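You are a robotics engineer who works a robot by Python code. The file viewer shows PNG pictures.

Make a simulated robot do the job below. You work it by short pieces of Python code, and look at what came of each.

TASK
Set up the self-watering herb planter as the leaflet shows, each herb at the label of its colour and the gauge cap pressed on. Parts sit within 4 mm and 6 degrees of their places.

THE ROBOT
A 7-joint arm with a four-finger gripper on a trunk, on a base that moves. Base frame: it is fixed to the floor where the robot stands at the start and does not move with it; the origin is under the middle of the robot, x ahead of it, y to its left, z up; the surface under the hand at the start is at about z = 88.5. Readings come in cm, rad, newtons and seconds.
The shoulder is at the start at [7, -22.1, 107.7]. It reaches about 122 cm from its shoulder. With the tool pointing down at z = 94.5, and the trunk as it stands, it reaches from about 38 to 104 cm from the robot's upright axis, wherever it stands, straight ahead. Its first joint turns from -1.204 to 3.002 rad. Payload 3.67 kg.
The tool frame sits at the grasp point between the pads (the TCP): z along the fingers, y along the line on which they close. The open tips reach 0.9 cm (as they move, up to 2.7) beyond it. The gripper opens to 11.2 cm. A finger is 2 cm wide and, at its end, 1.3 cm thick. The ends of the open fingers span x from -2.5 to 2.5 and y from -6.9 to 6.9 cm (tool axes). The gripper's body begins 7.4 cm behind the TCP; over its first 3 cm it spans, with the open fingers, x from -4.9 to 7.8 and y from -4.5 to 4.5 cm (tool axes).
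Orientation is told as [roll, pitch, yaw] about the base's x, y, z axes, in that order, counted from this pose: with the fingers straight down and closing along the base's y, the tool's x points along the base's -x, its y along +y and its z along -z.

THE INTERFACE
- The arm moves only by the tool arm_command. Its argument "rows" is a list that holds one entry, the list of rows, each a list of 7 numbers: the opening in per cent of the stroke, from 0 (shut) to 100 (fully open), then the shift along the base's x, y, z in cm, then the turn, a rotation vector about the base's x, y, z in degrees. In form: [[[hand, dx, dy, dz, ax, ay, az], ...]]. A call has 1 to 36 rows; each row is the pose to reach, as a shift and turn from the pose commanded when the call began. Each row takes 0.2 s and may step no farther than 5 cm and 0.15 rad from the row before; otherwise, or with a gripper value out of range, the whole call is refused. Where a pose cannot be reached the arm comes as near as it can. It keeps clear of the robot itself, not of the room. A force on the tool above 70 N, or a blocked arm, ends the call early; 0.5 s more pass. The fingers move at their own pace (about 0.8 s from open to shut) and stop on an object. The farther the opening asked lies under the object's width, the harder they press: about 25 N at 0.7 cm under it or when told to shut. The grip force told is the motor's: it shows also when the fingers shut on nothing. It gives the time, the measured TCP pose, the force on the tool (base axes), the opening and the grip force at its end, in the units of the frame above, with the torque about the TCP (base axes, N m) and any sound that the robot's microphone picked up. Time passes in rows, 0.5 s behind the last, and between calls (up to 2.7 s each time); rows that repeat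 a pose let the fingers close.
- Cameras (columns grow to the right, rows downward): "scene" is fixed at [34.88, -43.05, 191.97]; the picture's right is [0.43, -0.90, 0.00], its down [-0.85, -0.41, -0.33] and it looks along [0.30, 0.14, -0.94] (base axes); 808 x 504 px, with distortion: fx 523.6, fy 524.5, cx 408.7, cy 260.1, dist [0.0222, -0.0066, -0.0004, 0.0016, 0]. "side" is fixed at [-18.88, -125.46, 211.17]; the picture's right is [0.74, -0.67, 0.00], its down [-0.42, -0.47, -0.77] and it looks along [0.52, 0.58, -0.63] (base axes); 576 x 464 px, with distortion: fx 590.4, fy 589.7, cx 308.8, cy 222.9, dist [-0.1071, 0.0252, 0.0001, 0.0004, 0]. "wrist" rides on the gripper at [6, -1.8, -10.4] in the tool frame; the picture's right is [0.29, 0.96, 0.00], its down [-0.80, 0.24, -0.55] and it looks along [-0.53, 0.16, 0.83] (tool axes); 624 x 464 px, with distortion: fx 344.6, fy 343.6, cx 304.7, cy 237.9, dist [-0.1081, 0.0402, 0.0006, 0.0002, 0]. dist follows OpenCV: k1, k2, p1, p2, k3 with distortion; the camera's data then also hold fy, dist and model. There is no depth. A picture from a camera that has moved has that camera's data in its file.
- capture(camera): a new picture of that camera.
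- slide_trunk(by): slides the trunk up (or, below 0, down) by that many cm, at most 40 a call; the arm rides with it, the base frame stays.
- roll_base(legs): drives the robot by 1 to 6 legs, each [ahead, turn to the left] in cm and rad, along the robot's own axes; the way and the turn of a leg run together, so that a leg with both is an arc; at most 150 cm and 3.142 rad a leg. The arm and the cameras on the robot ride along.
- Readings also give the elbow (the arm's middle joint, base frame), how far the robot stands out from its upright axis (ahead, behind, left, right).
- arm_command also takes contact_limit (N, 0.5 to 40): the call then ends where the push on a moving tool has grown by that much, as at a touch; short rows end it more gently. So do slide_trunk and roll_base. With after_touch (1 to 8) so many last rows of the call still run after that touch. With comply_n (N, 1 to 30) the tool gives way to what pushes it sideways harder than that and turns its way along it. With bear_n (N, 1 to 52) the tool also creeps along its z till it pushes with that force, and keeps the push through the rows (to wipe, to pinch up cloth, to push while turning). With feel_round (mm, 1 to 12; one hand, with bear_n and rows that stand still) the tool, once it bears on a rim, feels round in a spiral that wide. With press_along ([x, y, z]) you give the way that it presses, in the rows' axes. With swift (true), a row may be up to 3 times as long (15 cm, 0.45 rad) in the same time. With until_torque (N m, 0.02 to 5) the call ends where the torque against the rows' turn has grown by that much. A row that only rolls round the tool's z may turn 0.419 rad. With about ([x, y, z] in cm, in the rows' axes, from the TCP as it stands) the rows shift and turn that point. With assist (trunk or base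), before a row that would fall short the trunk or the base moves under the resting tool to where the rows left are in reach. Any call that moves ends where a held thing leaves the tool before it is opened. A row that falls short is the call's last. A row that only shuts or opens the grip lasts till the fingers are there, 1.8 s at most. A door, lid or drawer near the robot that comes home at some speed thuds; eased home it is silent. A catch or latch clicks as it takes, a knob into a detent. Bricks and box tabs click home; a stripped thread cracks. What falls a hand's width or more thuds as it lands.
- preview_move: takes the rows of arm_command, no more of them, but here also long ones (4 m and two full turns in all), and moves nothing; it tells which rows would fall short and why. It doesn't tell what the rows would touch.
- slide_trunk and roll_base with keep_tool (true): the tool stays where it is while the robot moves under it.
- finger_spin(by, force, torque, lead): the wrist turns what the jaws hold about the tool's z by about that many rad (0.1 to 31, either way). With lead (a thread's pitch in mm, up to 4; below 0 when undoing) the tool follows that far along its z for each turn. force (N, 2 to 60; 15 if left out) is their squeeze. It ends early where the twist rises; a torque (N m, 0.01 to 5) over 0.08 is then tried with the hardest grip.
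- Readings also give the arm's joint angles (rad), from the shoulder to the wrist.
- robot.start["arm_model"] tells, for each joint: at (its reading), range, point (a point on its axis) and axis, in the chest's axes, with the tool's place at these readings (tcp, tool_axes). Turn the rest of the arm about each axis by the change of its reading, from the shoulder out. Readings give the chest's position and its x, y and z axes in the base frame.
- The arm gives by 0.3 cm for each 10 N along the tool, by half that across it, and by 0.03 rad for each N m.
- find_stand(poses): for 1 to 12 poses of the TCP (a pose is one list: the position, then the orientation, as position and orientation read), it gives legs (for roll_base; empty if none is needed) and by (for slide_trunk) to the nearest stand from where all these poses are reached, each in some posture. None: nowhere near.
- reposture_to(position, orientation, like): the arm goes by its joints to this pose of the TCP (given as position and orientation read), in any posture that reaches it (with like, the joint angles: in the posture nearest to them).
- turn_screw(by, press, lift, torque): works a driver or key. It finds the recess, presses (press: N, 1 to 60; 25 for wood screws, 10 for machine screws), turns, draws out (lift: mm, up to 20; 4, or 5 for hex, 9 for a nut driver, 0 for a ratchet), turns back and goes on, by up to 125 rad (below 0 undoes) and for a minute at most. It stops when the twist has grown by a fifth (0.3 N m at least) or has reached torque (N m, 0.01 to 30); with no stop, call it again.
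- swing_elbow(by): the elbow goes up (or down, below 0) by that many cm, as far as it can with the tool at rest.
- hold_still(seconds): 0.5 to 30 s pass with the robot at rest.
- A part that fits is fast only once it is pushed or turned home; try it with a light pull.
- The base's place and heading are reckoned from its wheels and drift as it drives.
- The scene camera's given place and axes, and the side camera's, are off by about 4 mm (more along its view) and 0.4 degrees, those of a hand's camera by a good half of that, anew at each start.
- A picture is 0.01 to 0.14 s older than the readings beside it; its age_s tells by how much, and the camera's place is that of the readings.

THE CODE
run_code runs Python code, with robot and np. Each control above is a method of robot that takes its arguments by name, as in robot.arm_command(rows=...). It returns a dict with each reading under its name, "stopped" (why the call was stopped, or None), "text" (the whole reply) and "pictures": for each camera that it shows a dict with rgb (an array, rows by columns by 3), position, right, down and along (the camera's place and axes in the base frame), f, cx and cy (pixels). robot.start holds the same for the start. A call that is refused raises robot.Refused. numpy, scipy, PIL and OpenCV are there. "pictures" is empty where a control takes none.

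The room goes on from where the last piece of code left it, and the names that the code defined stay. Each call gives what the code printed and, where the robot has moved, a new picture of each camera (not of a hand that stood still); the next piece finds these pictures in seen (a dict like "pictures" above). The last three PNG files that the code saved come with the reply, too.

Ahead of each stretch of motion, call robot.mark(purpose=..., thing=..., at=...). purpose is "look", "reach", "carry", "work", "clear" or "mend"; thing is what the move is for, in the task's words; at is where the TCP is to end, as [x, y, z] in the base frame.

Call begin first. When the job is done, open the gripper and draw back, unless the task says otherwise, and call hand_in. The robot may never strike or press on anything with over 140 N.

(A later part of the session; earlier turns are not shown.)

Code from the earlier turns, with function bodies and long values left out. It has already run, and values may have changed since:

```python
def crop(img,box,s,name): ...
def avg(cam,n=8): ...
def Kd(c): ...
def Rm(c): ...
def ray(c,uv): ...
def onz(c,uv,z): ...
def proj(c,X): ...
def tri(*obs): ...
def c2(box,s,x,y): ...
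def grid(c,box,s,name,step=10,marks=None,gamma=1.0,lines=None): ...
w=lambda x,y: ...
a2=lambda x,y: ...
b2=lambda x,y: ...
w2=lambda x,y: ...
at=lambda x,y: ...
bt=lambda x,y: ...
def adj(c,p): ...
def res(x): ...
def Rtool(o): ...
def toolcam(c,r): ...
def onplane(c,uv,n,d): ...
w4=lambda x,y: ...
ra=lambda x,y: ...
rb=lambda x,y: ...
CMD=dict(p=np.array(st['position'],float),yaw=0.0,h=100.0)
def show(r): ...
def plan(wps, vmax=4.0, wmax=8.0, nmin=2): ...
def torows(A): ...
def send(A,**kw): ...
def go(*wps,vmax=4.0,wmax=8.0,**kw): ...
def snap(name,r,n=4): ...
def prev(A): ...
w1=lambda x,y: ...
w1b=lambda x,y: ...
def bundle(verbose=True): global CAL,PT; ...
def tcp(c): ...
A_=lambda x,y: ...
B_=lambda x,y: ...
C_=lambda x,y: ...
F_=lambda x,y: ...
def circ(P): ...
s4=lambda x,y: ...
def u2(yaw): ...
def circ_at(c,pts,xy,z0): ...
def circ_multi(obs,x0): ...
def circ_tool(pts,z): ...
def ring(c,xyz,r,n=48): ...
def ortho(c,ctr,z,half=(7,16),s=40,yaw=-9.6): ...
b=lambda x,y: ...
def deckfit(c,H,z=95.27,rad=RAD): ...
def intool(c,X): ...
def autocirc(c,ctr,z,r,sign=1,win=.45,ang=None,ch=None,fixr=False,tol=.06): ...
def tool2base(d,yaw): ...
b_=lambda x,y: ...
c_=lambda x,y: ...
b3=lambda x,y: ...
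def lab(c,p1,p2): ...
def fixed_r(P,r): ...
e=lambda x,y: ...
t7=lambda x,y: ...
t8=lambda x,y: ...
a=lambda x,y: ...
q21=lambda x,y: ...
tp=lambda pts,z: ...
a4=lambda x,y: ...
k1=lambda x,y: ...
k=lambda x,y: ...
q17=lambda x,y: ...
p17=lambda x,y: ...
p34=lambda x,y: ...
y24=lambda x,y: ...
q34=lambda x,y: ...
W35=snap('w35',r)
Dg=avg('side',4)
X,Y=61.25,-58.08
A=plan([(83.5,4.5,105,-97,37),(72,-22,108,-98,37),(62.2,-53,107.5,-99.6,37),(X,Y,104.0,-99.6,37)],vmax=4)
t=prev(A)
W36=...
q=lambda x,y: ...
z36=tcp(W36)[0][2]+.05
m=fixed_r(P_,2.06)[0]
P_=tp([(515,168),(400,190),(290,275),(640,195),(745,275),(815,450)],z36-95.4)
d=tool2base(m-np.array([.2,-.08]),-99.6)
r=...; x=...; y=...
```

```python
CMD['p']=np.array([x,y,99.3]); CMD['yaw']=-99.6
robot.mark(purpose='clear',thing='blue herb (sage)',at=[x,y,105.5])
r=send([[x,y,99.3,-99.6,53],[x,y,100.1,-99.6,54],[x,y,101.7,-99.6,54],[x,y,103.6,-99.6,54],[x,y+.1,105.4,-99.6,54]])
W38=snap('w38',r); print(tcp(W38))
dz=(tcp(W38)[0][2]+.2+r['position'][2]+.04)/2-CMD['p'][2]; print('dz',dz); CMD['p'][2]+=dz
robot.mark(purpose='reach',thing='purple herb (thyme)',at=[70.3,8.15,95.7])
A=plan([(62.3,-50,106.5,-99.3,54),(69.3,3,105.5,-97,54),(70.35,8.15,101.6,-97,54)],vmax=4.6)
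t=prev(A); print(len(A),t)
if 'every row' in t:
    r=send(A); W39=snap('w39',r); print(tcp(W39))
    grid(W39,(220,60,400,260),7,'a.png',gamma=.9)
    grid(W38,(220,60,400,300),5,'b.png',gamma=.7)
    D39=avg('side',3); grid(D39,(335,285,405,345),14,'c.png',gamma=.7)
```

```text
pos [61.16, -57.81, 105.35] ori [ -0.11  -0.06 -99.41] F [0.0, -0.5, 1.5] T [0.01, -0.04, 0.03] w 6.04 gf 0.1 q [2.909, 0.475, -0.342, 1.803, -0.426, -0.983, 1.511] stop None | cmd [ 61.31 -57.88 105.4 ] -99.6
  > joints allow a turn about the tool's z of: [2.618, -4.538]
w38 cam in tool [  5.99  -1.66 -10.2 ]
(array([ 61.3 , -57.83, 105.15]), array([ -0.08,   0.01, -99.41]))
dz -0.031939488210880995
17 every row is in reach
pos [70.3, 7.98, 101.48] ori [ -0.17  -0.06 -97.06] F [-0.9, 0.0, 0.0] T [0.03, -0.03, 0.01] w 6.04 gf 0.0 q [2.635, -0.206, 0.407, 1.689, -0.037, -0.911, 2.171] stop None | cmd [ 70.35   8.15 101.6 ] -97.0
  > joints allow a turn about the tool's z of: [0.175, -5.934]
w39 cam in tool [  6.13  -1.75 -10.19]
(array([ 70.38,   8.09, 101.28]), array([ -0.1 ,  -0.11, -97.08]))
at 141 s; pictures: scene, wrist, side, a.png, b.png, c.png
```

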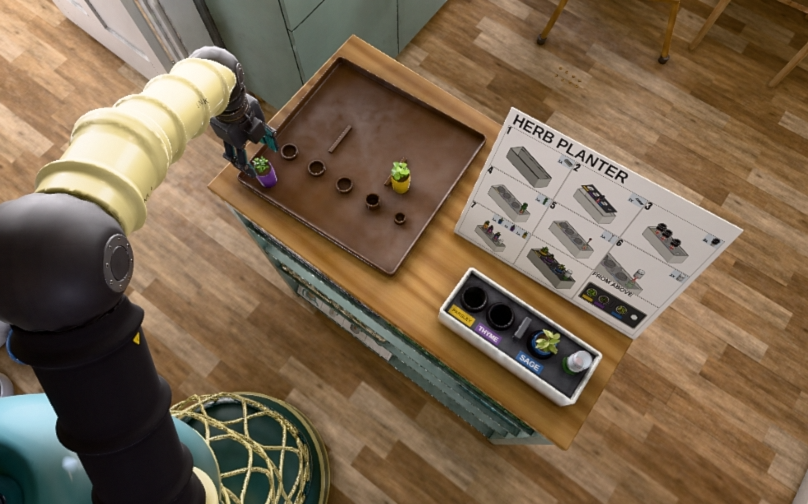

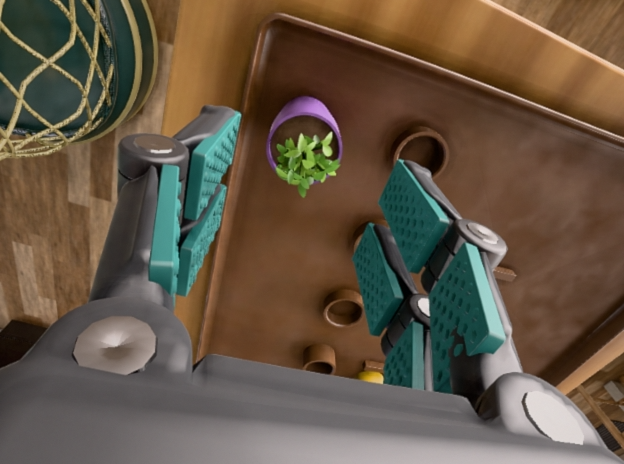

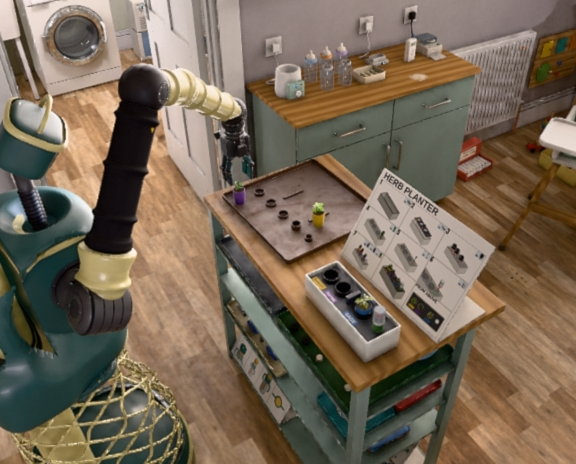

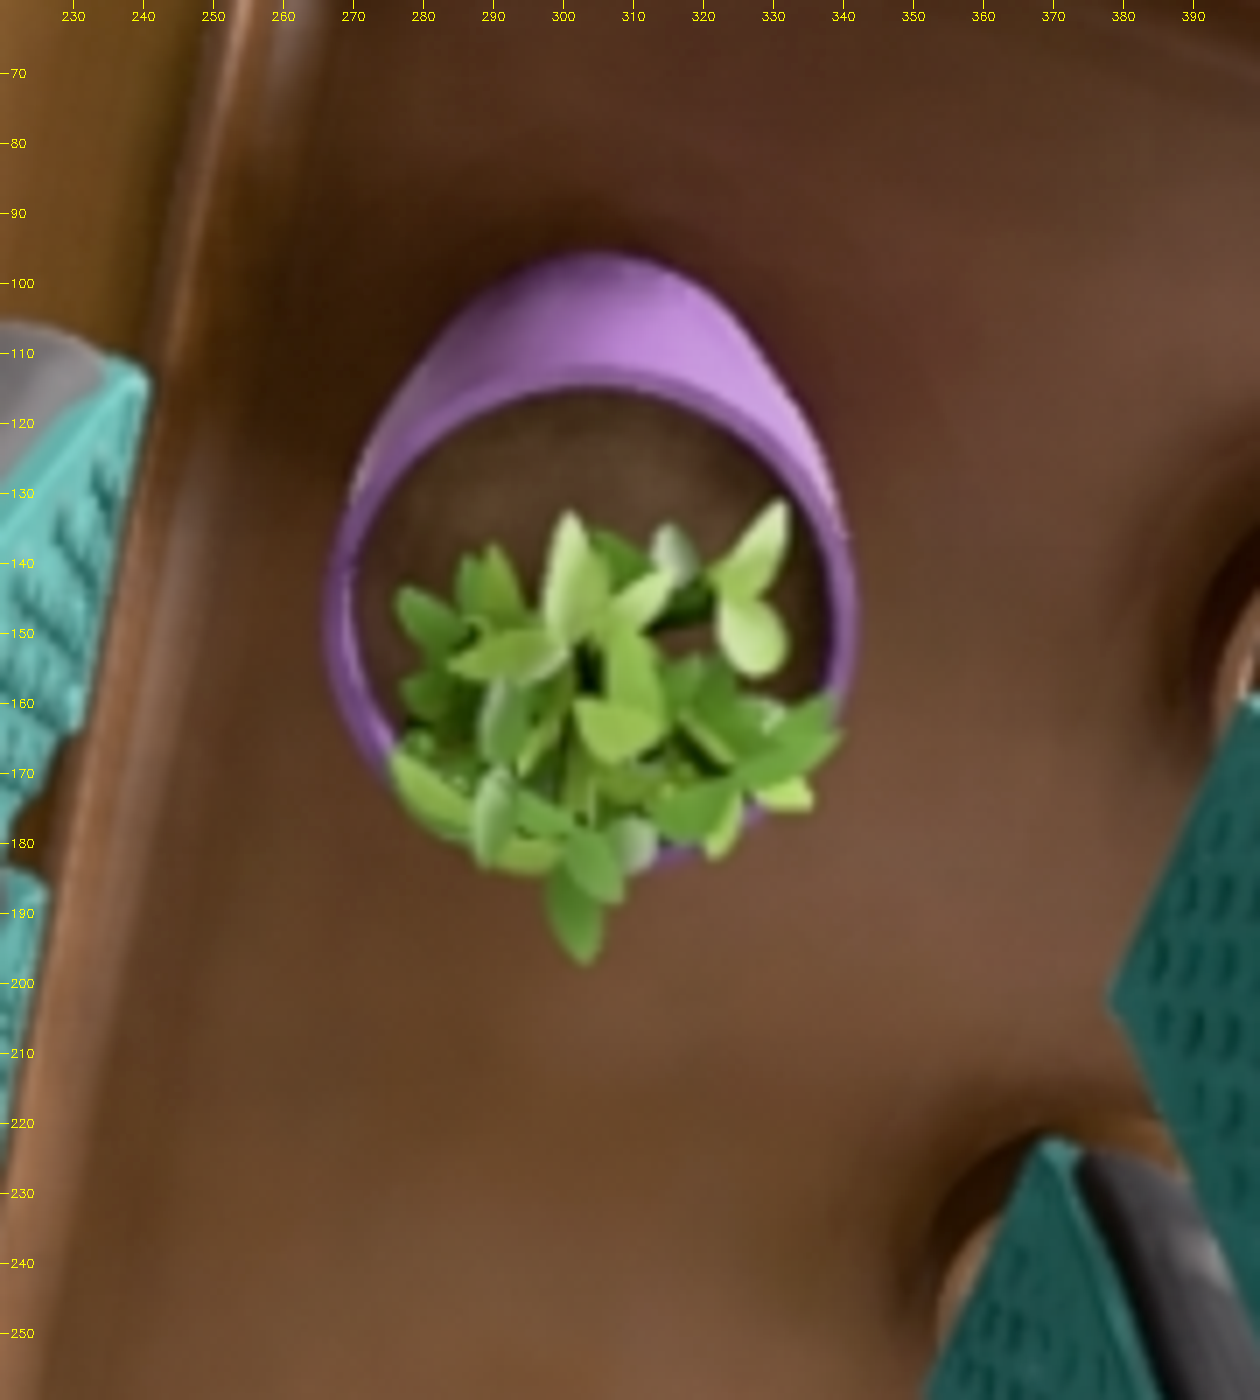

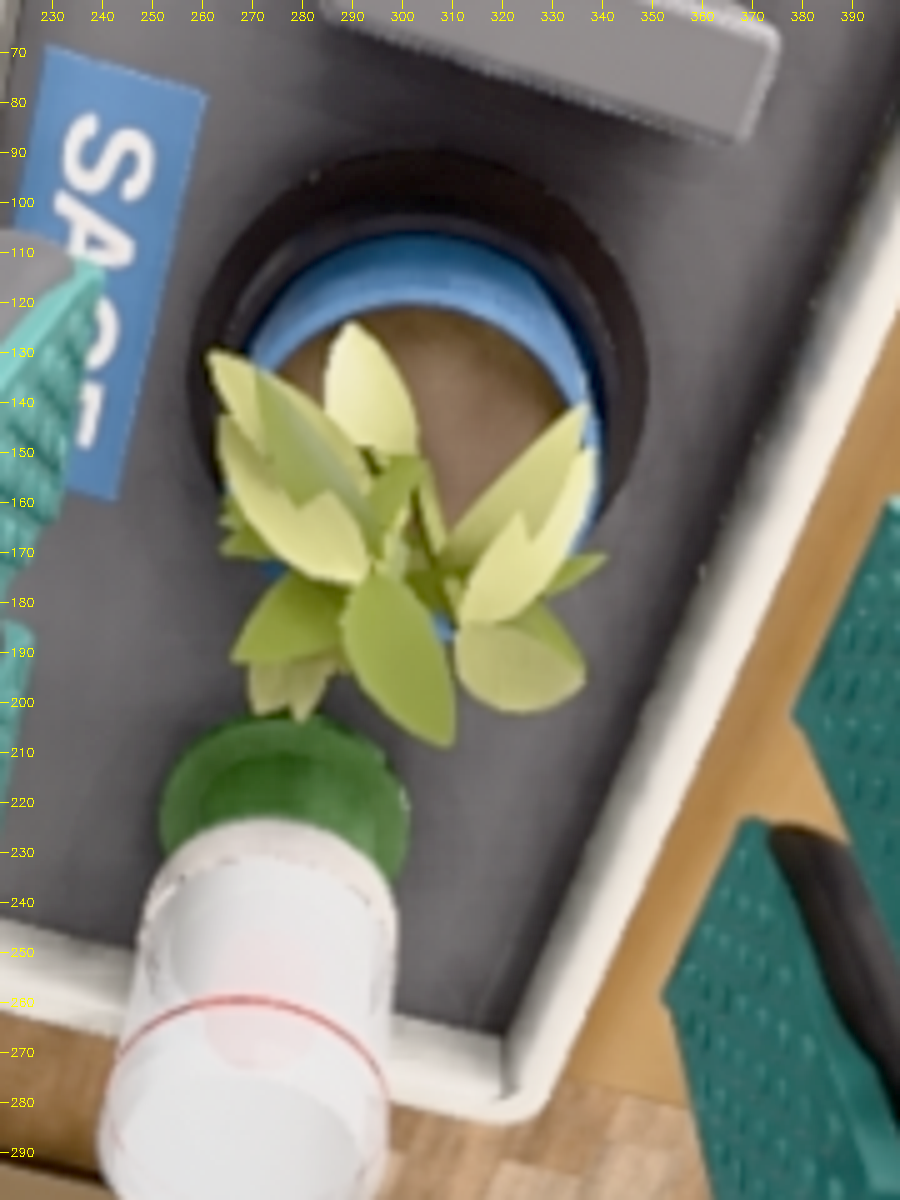

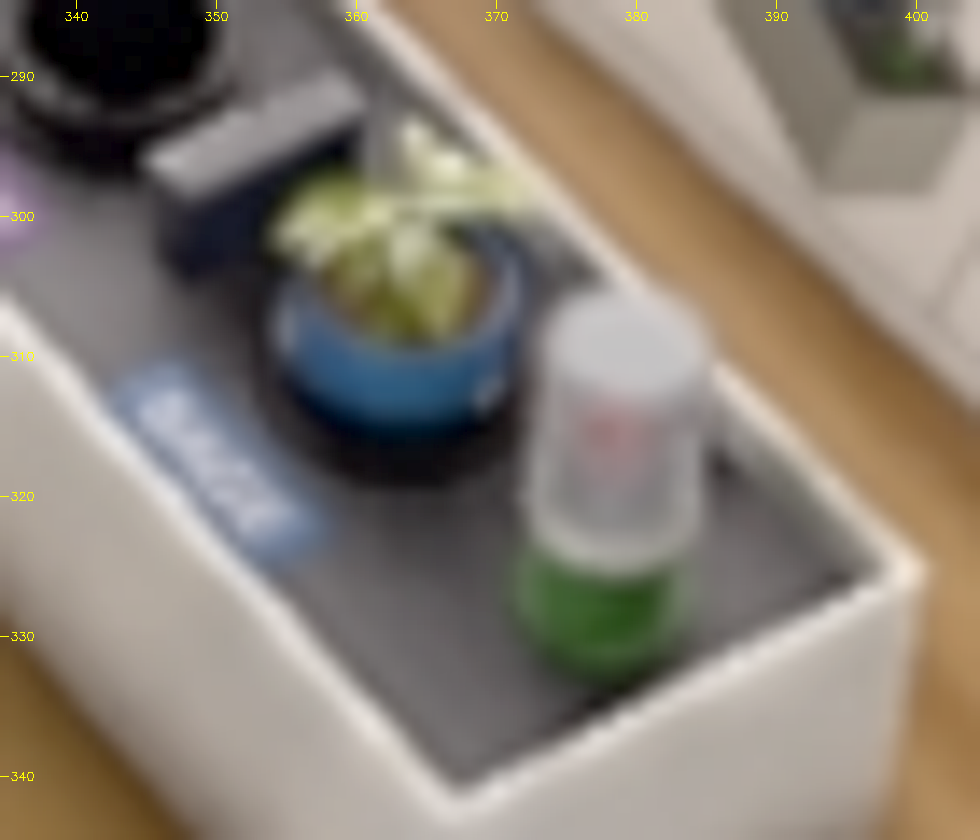

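```python
q=lambda x,y:c2((220,60),7,x,y)
rim39=[q(*p) for p in[(323,610),(355,505),(430,420),(510,378),(600,364),(700,385),(785,445),(840,525),(860,610),(845,695),(335,700),(385,780)]]
cc=circ(onz(W39,rim39,94.5)); ht=intool(W39,np.r_[cc[0],94.5]); print(cc,ht)
d=tool2base(ht-np.array([.1,-.13,0]),-97); print(d)
x,y=CMD['p'][:2]+d
zg=CMD['p'][2]-(ht[2]-1.15); print(zg)
r=send([[x,y,100.6,-97,54],[x,y,99.1,-97,54],[x,y,97.6,-97,54],[x,y,96.5,-97,54],[x,y,zg,-97,52],[x,y,zg,-97,31]])
Wg=snap('g8',r); print(tcp(Wg))
grid(Wg,(220,90,400,330),6,'a.png')
```

```text
(array([70.28,  8.33]), np.float64(1.964), 0.013) [ 0.25 -0.11  6.78]
[0.04 0.14]
95.97177484477817
pos [70.23, 8.16, 96.18] ori [  0.     0.17 -97.17] F [-1.4, 1.4, 2.1] T [0.04, 0.05, -0.02] w 3.79 gf 7.2 q [2.576, -0.225, 0.396, 1.719, -0.044, -0.815, 2.178] stop None | cmd [70.39  8.29 95.97] -97.0
  > joints allow a turn about the tool's z of: [0.0, -5.934]
g8 cam in tool [  6.08  -1.81 -10.18]
(array([70.28,  8.26, 95.96]), array([  0.2 ,   0.27, -97.11]))
at 144 s; pictures: scene, wrist, side, a.png
```

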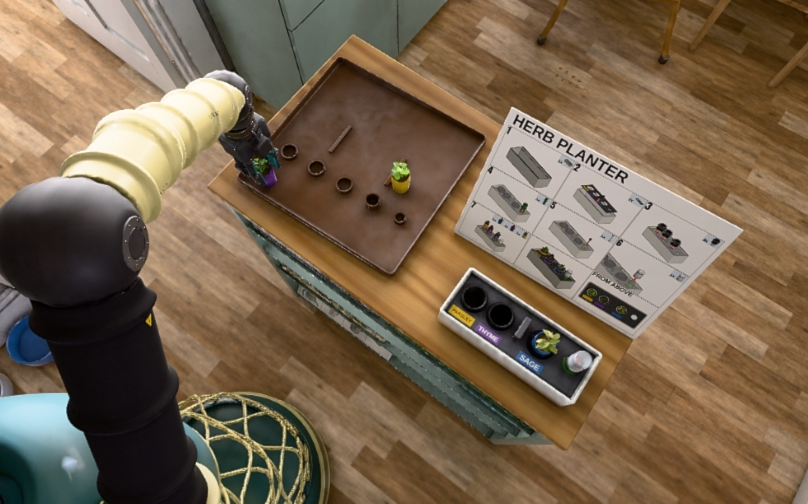

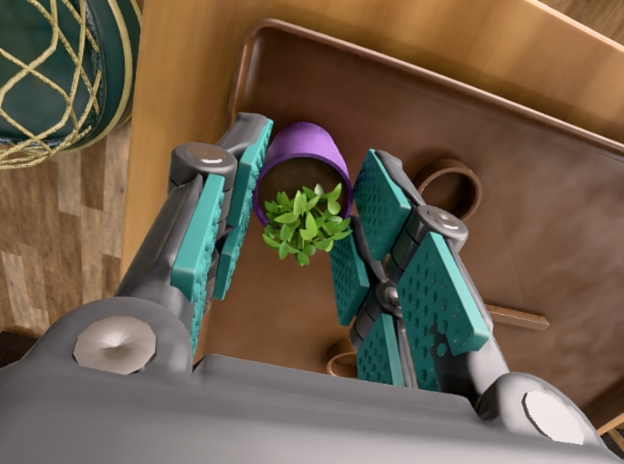

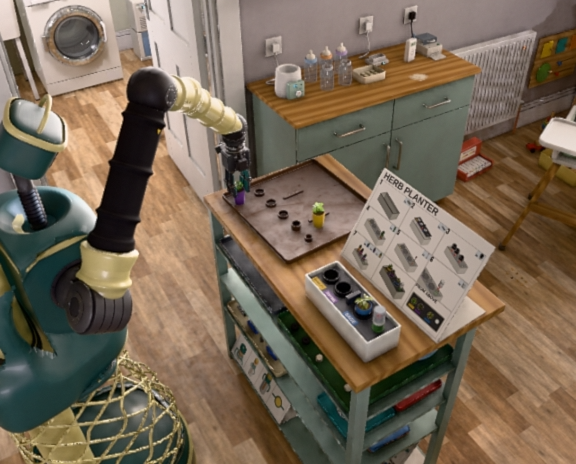

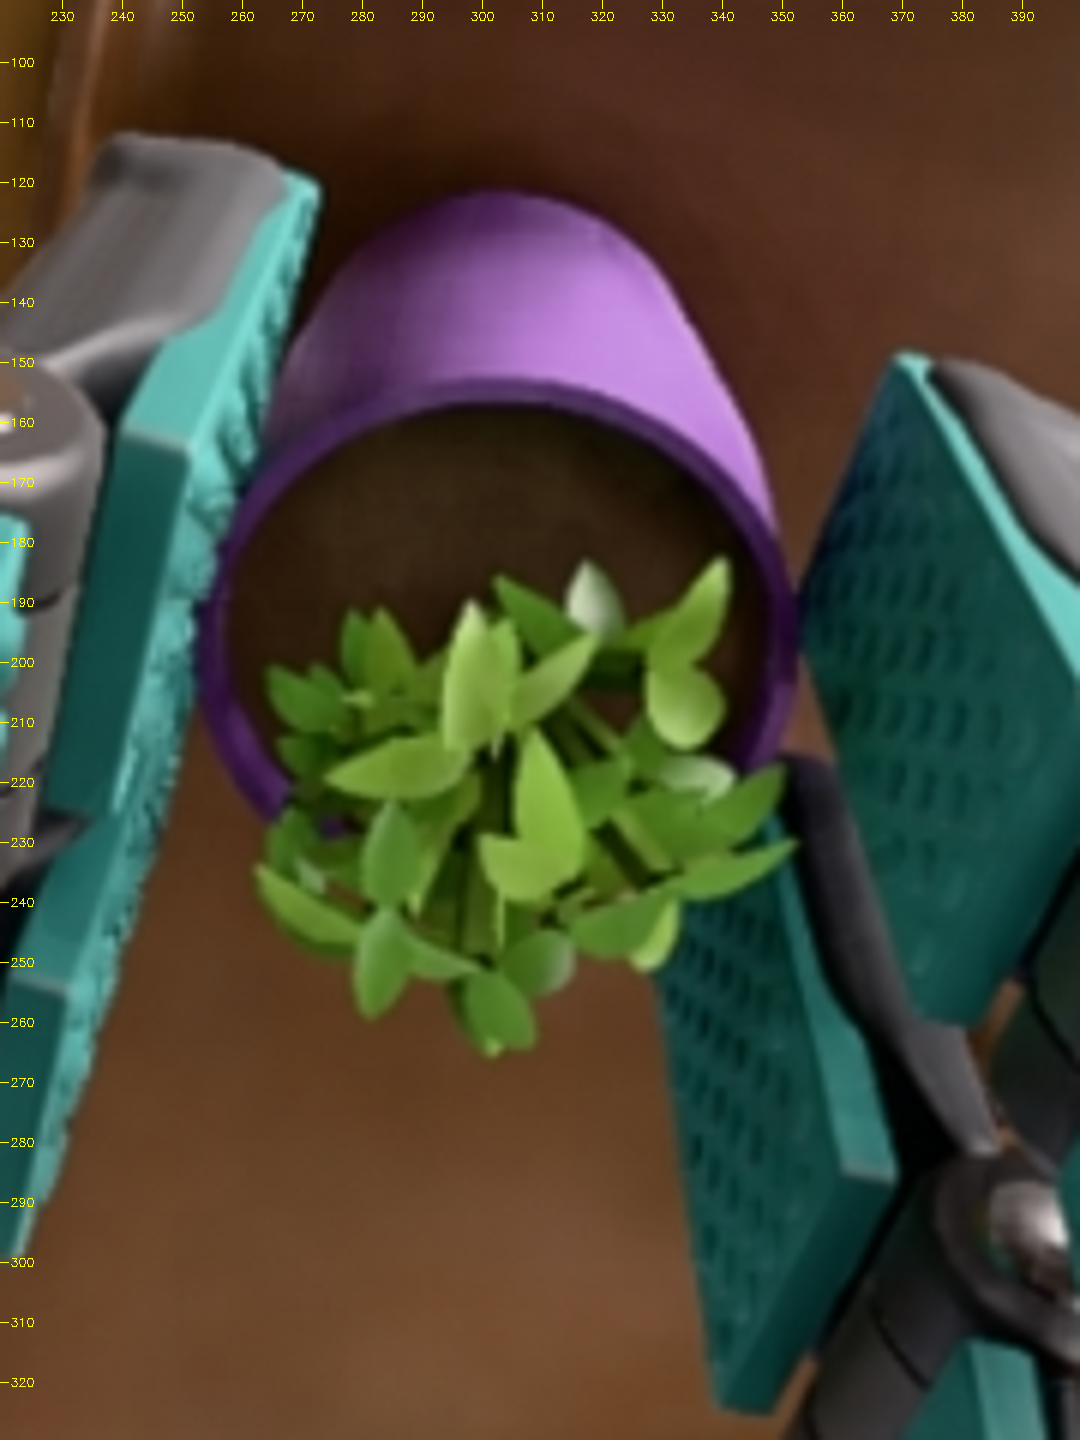

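```python
q=lambda x,y:c2((220,90),6,x,y)
rimg=[q(*p) for p in[(196,620),(235,520),(320,430),(410,390),(505,376),(610,395),(700,450),(770,530),(798,630),(205,720),(260,815)]]
for z in(1.2,1.4): print(z,circ_tool(rimg,z))
print('foot',circ_tool([q(*p) for p in[(375,242),(430,205),(505,190),(580,205),(640,243)]],6.8))
robot.mark(purpose='carry',thing='purple herb (thyme)',at=[62.85,-49.0,99.6])
X,Y=62.88,-48.98
A=np.vstack([[x,y,zg,-97,27.5],plan([(x,y,99,-97,27.5),(69.8,3,105,-97,27.5),(63.7,-43.5,106.8,-99.6,27.5),(X,Y,104.2,-99.6,27.5)],vmax=4)]); A[:,4]=27.5
t=prev(A); print(len(A),t); print(A[-6:,:3].round(1).tolist())
if 'every row' in t:
    r=send(A); W40=snap('w40',r); print(tcp(W40))
    grid(W40,(220,60,400,300),6,'a.png',gamma=.6)
```

```text
1.2 (array([ 0.19, -0.15]), np.float64(1.905), 0.011)
1.4 (array([ 0.09, -0.12]), np.float64(1.938), 0.011)
foot (array([ 0.12, -0.08]), np.float64(1.616), 0.003)
19 every row is in reach
[[65.1, -33.8, 106.7], [64.5, -37.8, 106.8], [64.0, -41.7, 106.8], [63.4, -45.6, 106.2], [63.1, -47.8, 104.9], [62.9, -49.0, 104.2]]
pos [62.77, -49.1, 104.23] ori [  0.17  -0.06 -99.69] F [-0.5, 0.0, -1.1] T [0.01, 0.02, -0.01] w 3.79 gf 23.5 q [2.887, 0.431, -0.218, 1.892, -0.438, -0.93, 1.67] stop None | cmd [ 62.88 -48.98 104.2 ] -99.6
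  > joints allow a turn about the tool's z of: [2.269, -5.236]
w40 cam in tool [  6.15  -1.74 -10.35]
(array([ 62.9 , -48.94, 104.17]), array([  0.25,   0.04, -99.44]))
at 148 s; pictures: scene, wrist, side, a.png
```

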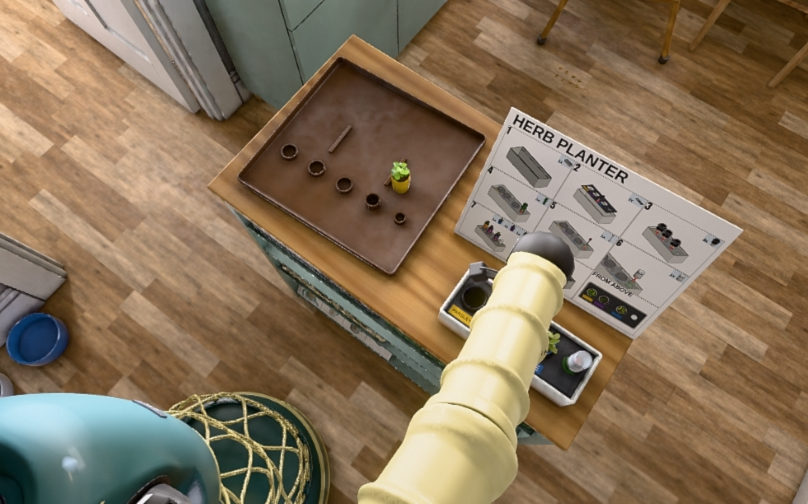

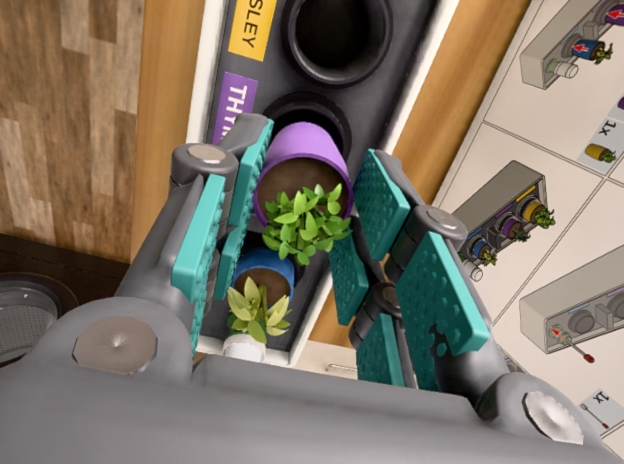

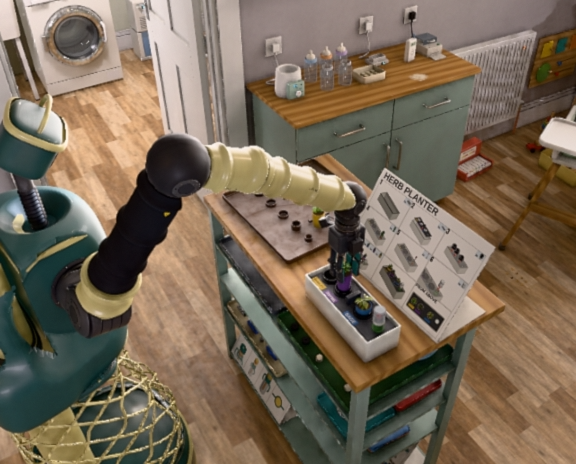

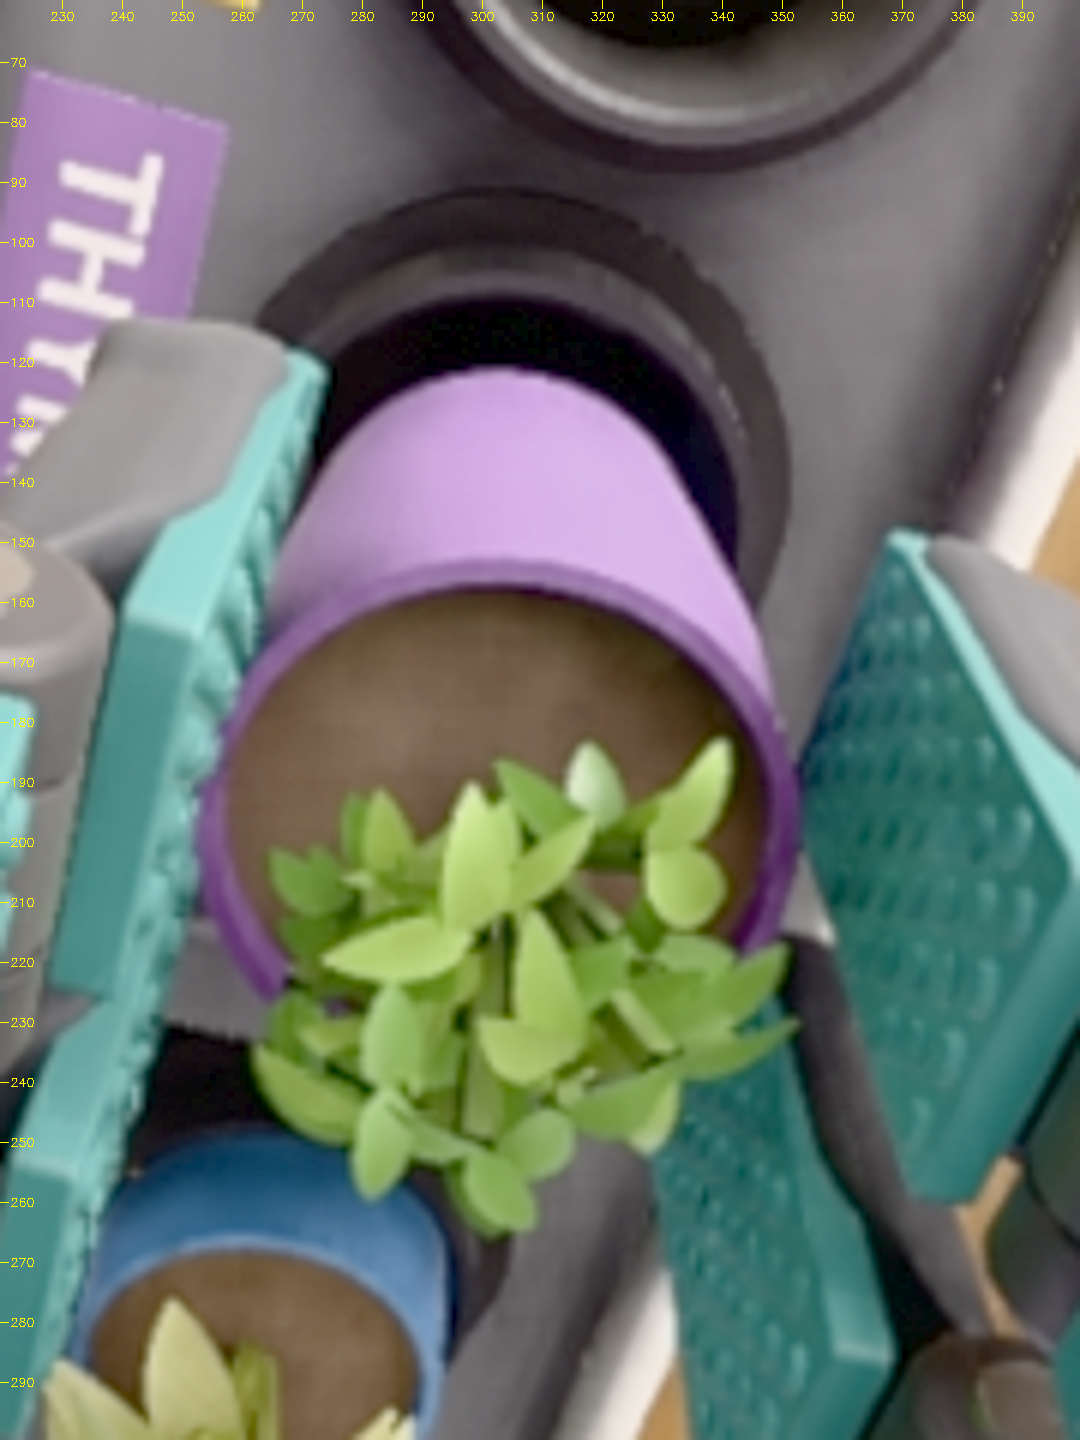

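```python
q=lambda x,y:c2((220,60),6,x,y); z40=tcp(W40)[0][2]-.05
P_=tp([(500,294),(410,310),(335,360),(600,315),(680,375),(725,450),(740,525)],z40-96.4); print('mouth',circ(P_)); m=fixed_r(P_,2.07)[0]; print(m)
P_=tp([(500,186),(380,212),(275,295),(620,212),(725,295),(792,460)],z40-95.4); print('collar',circ(P_),fixed_r(P_,2.75)[0])
d=tool2base(m-np.array([.12,-.12]),-99.6); print(d)
if np.linalg.norm(d)<.35:
    x,y=CMD['p'][:2]+d*.8
    zs=[103.7,103.2,102.7,102.2,101.7,101.2,100.8,100.45,100.15,99.9,99.7,99.5,99.3,99.15]
    r=send([[x,y,z,-99.6,27.5] for z in zs],contact_limit=3.5)
    W41=snap('w41',r); print(tcp(W41))
    grid(W41,(220,60,400,300),6,'a.png',gamma=.6)
```

```text
mouth (array([-0.02, -0.1 ]), np.float64(2.154), 0.009)
[ 0.09 -0.09]
collar (array([ 0.11, -0.13]), np.float64(2.727), 0.013) [ 0.08 -0.13]
[ 0.03 -0.04]
pos [62.8, -49.24, 99.76] ori [  0.17  -0.06 -99.69] F [-0.3, -0.6, 0.1] T [0.01, 0.0, -0.05] w 3.79 gf 23.7 q [2.831, 0.44, -0.229, 1.918, -0.449, -0.846, 1.676] stop stopped in row 13: the force on the tool changed by as much as was asked; the commanded pose now lies on the row's line, as far along as the tool got | cmd [ 62.8  -49.24  99.76] -99.69465635276325
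  > joints allow a turn about the tool's z of: [2.443, -5.236]
  > stopped in row 13: the force on the tool changed by as much as was asked; the commanded pose now lies on the row's line, as far along as the tool got
w41 cam in tool [  6.09  -1.72 -10.29]
(array([ 62.92, -49.14,  99.64]), array([  0.21,   0.05, -99.52]))
at 151 s; pictures: scene, wrist, side, a.png
```

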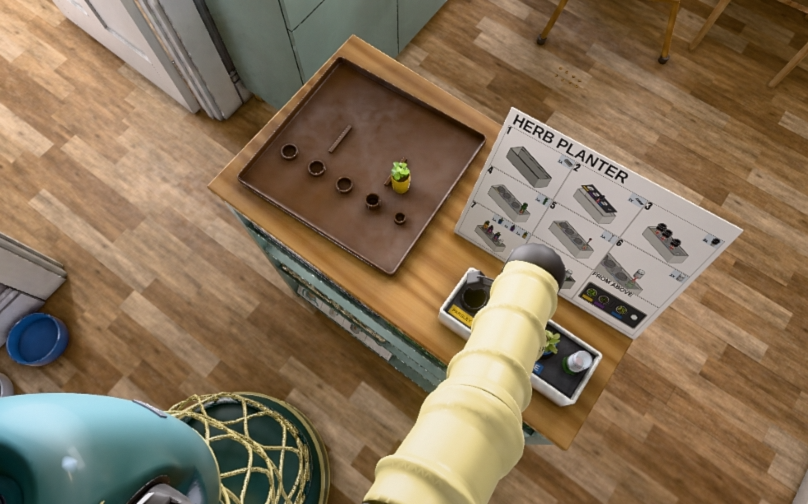

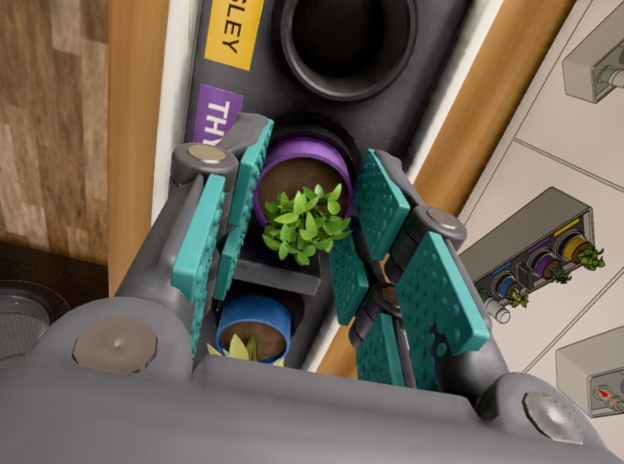

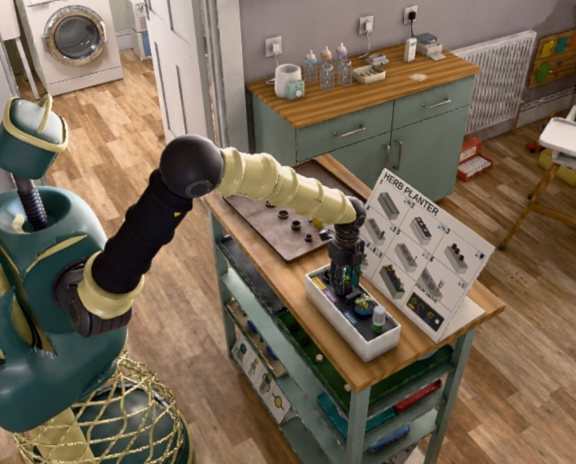

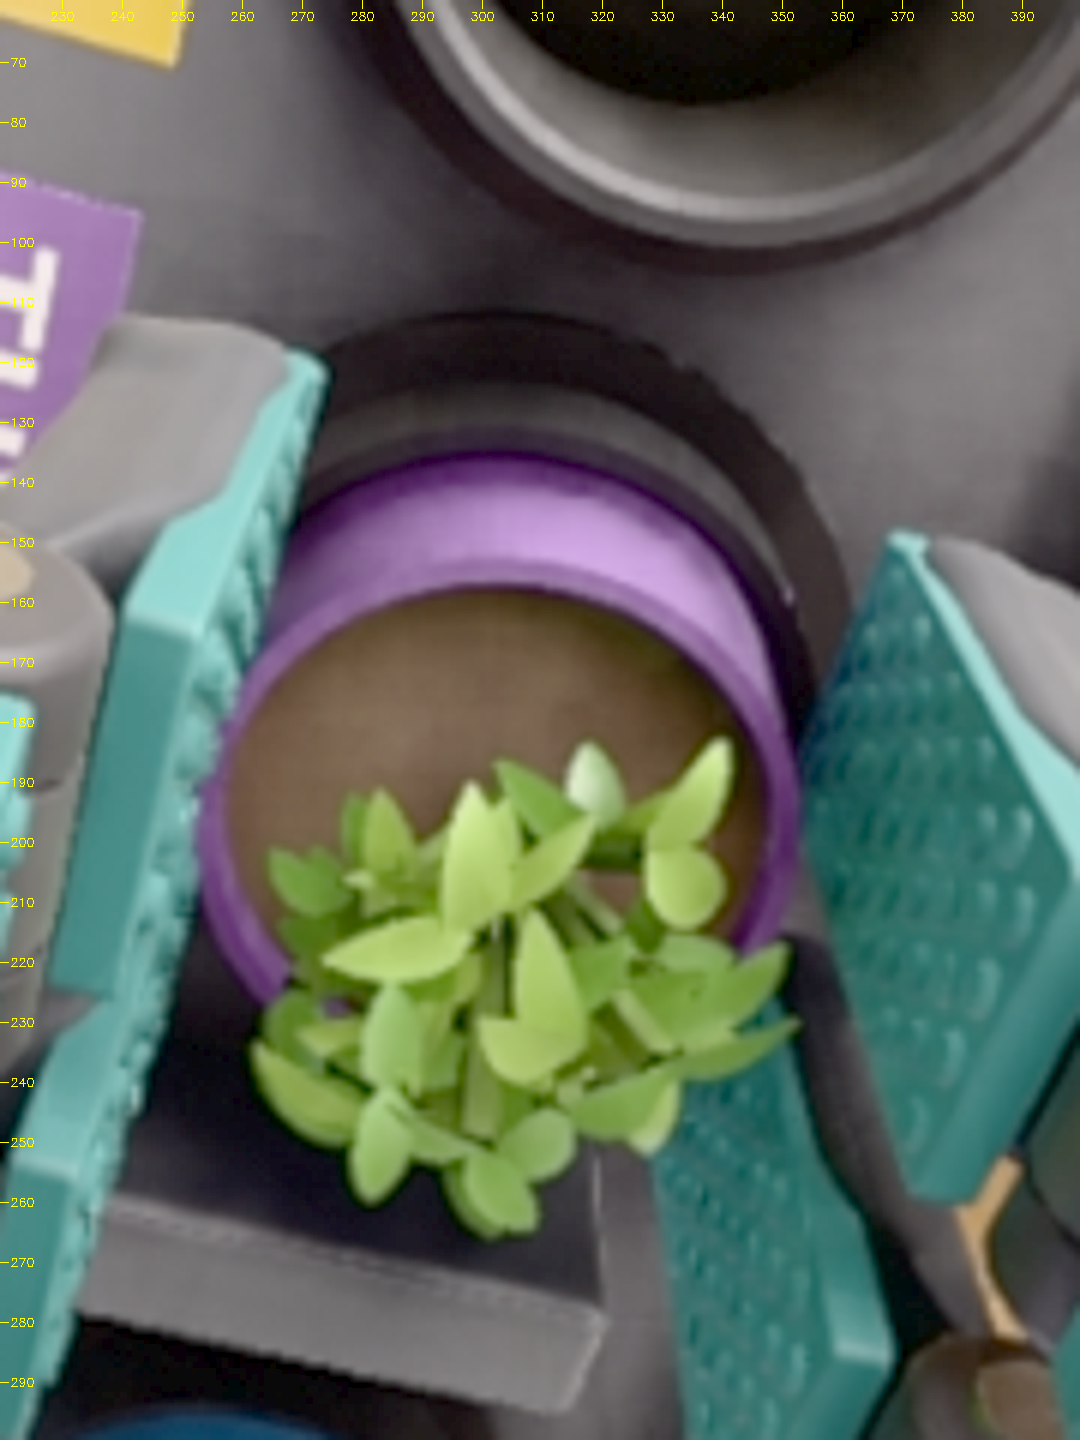

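```python
CMD['p']=np.array([x,y,99.8]); CMD['yaw']=-99.6
robot.mark(purpose='clear',thing='purple herb (thyme)',at=[x,y,105.5])
r=send([[x,y,99.8,-99.6,50],[x,y,100.6,-99.6,51],[x,y,102.2,-99.6,52],[x,y,104.0,-99.6,52],[x,y+.1,105.5,-99.6,53]])
W42=snap('w42',r); print(tcp(W42))
dz=(tcp(W42)[0][2]+.2+r['position'][2]+.04)/2-CMD['p'][2]; print('dz',dz); CMD['p'][2]+=dz
robot.mark(purpose='reach',thing='yellow herb (parsley)',at=[81.75,-18.5,95.9])
A=plan([(65,-42,106.5,-99.3,54),(78.5,-21.3,105.5,-97,55),(81.8,-18.5,101.8,-97,55)],vmax=4.4)
t=prev(A); print(len(A),t)
if 'every row' in t:
    r=send(A); W43=snap('w43',r); print(tcp(W43))
    grid(W43,(220,60,400,260),7,'a.png',gamma=.9)
    grid(W42,(220,60,400,300),5,'b.png',gamma=.7)
```

```text
pos [62.71, -48.77, 105.38] ori [  0.     0.   -99.58] F [0.2, 0.0, 0.2] T [-0.02, 0.01, 0.01] w 5.92 gf 0.0 q [2.896, 0.419, -0.222, 1.881, -0.419, -0.953, 1.656] stop None | cmd [ 62.9  -48.91 105.5 ] -99.6
  > joints allow a turn about the tool's z of: [2.269, -5.236]
w42 cam in tool [  5.86  -1.63 -10.25]
(array([ 62.86, -48.95, 105.24]), array([ -0.02,  -0.08, -99.49]))
dz -0.07084014545597483
11 every row is in reach
pos [81.88, -18.58, 101.73] ori [ -0.06   0.   -97.17] F [-0.2, -0.6, -0.7] T [0.01, -0.01, -0.02] w 6.14 gf 0.0 q [2.506, 0.091, 0.173, 1.545, -0.209, -0.99, 1.901] stop None | cmd [ 81.8 -18.5 101.8] -97.0
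  > joints allow a turn about the tool's z of: [1.396, -5.411]
w43 cam in tool [  6.07  -1.71 -10.38]
(array([ 81.99, -18.52, 101.7 ]), array([ -0.08,   0.03, -97.07]))
at 156 s; pictures: scene, wrist, side, a.png, b.png
```

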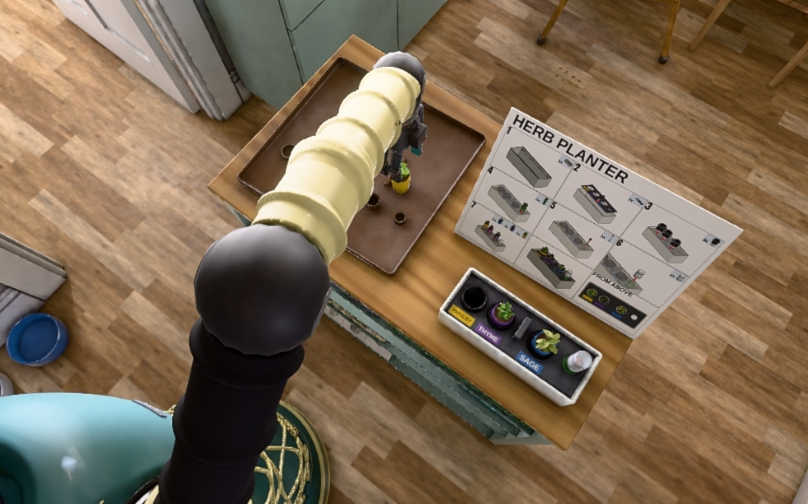

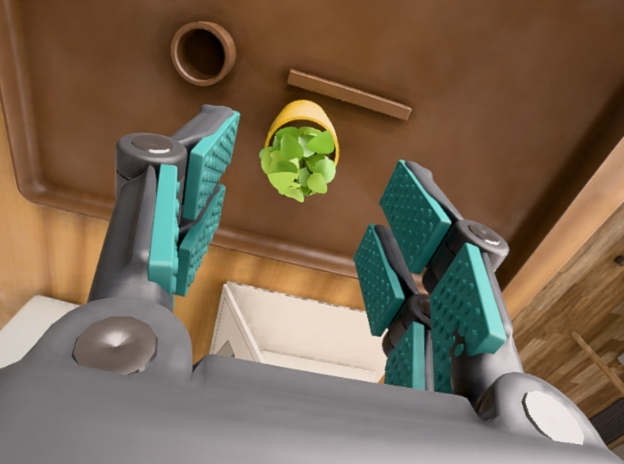

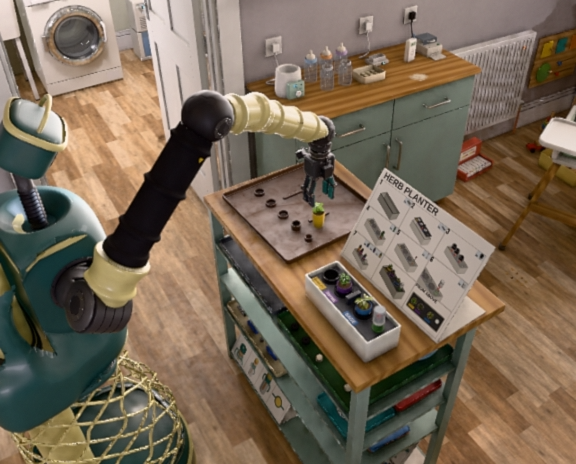

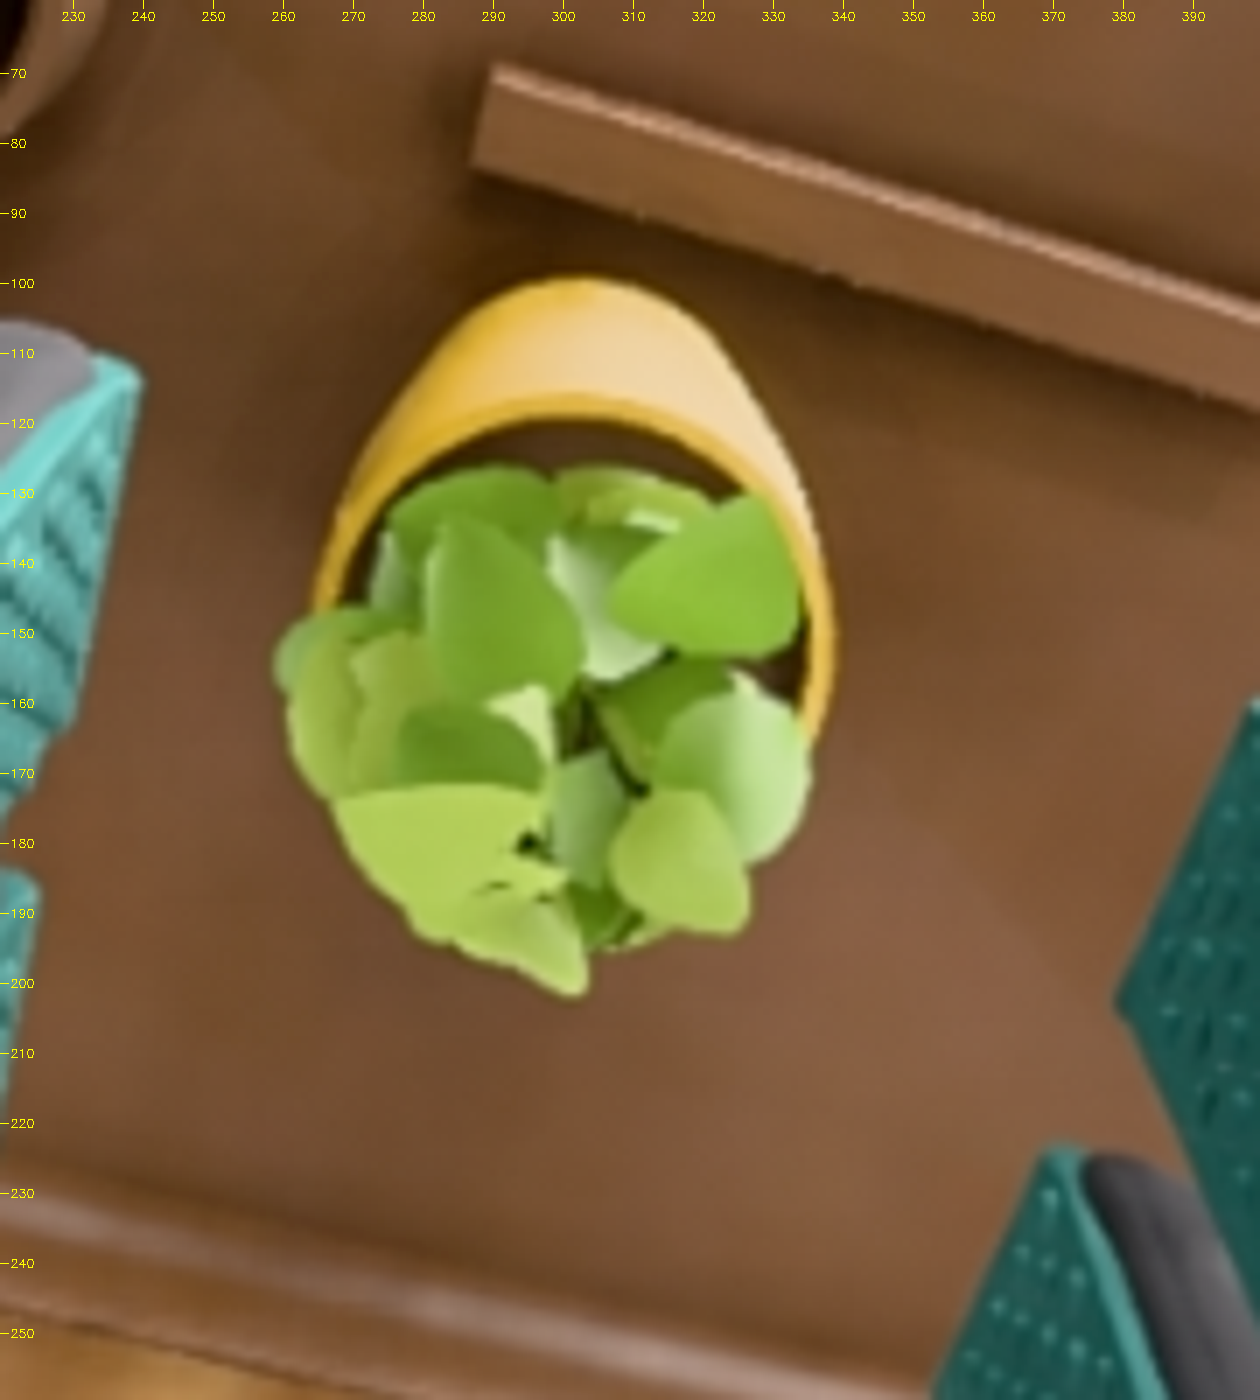

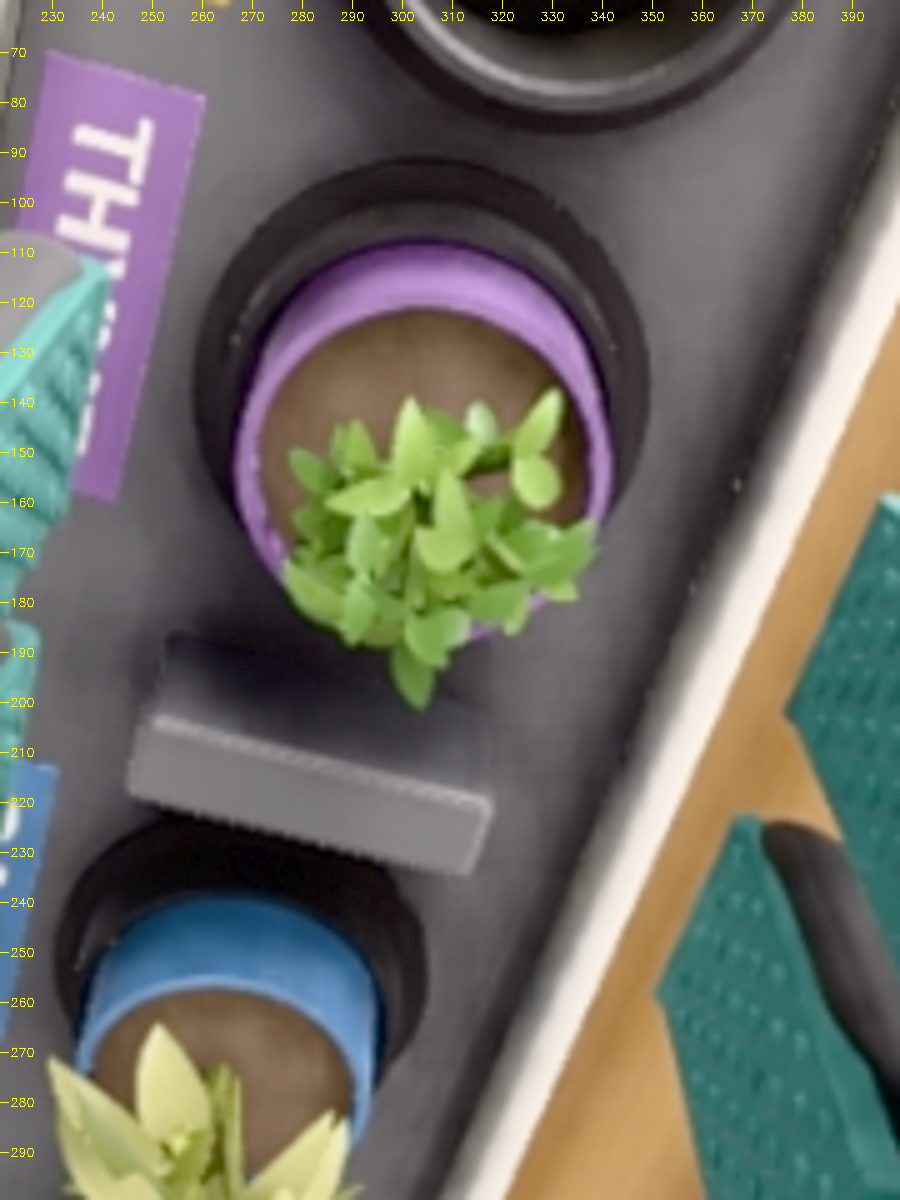

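```python
q=lambda x,y:c2((220,60),7,x,y)
rim43=[q(*p) for p in[(314,600),(345,515),(410,445),(490,404),(575,393),(670,412),(750,465),(808,540),(836,640),(822,730)]]
cc=circ(onz(W43,rim43,94.5)); ht=intool(W43,np.r_[cc[0],94.5]); print(cc,ht)
d=tool2base(ht-np.array([.1,-.13,0]),-97); print(d)
x,y=CMD['p'][:2]+d
zg=CMD['p'][2]-(ht[2]-1.2); print(zg)
r=send([[x,y,100.8,-97,55],[x,y,99.2,-97,55],[x,y,97.6,-97,55],[x,y,96.4,-97,55],[x,y,zg,-97,53],[x,y,zg,-97,32]])
Wg=snap('g9',r); print(tcp(Wg))
grid(Wg,(220,90,400,330),6,'a.png')
```

```text
(array([ 81.8 , -18.62]), np.float64(1.999), 0.011) [-0.13 -0.16  7.2 ]
[-0.06 -0.22]
95.79577206349181
pos [81.69, -18.89, 95.75] ori [ -0.17   0.   -97.17] F [-0.8, -1.3, 0.8] T [-0.02, -0.02, 0.01] w 4.03 gf 12.5 q [2.45, 0.082, 0.152, 1.585, -0.206, -0.89, 1.894] stop None | cmd [ 81.74 -18.72  95.8 ] -97.0
  > joints allow a turn about the tool's z of: [1.571, -5.411]
g9 cam in tool [  6.06  -1.74 -10.18]
(array([ 81.77, -18.83,  95.53]), array([ -0.13,   0.02, -97.12]))
at 158 s; pictures: scene, wrist, side, a.png
```

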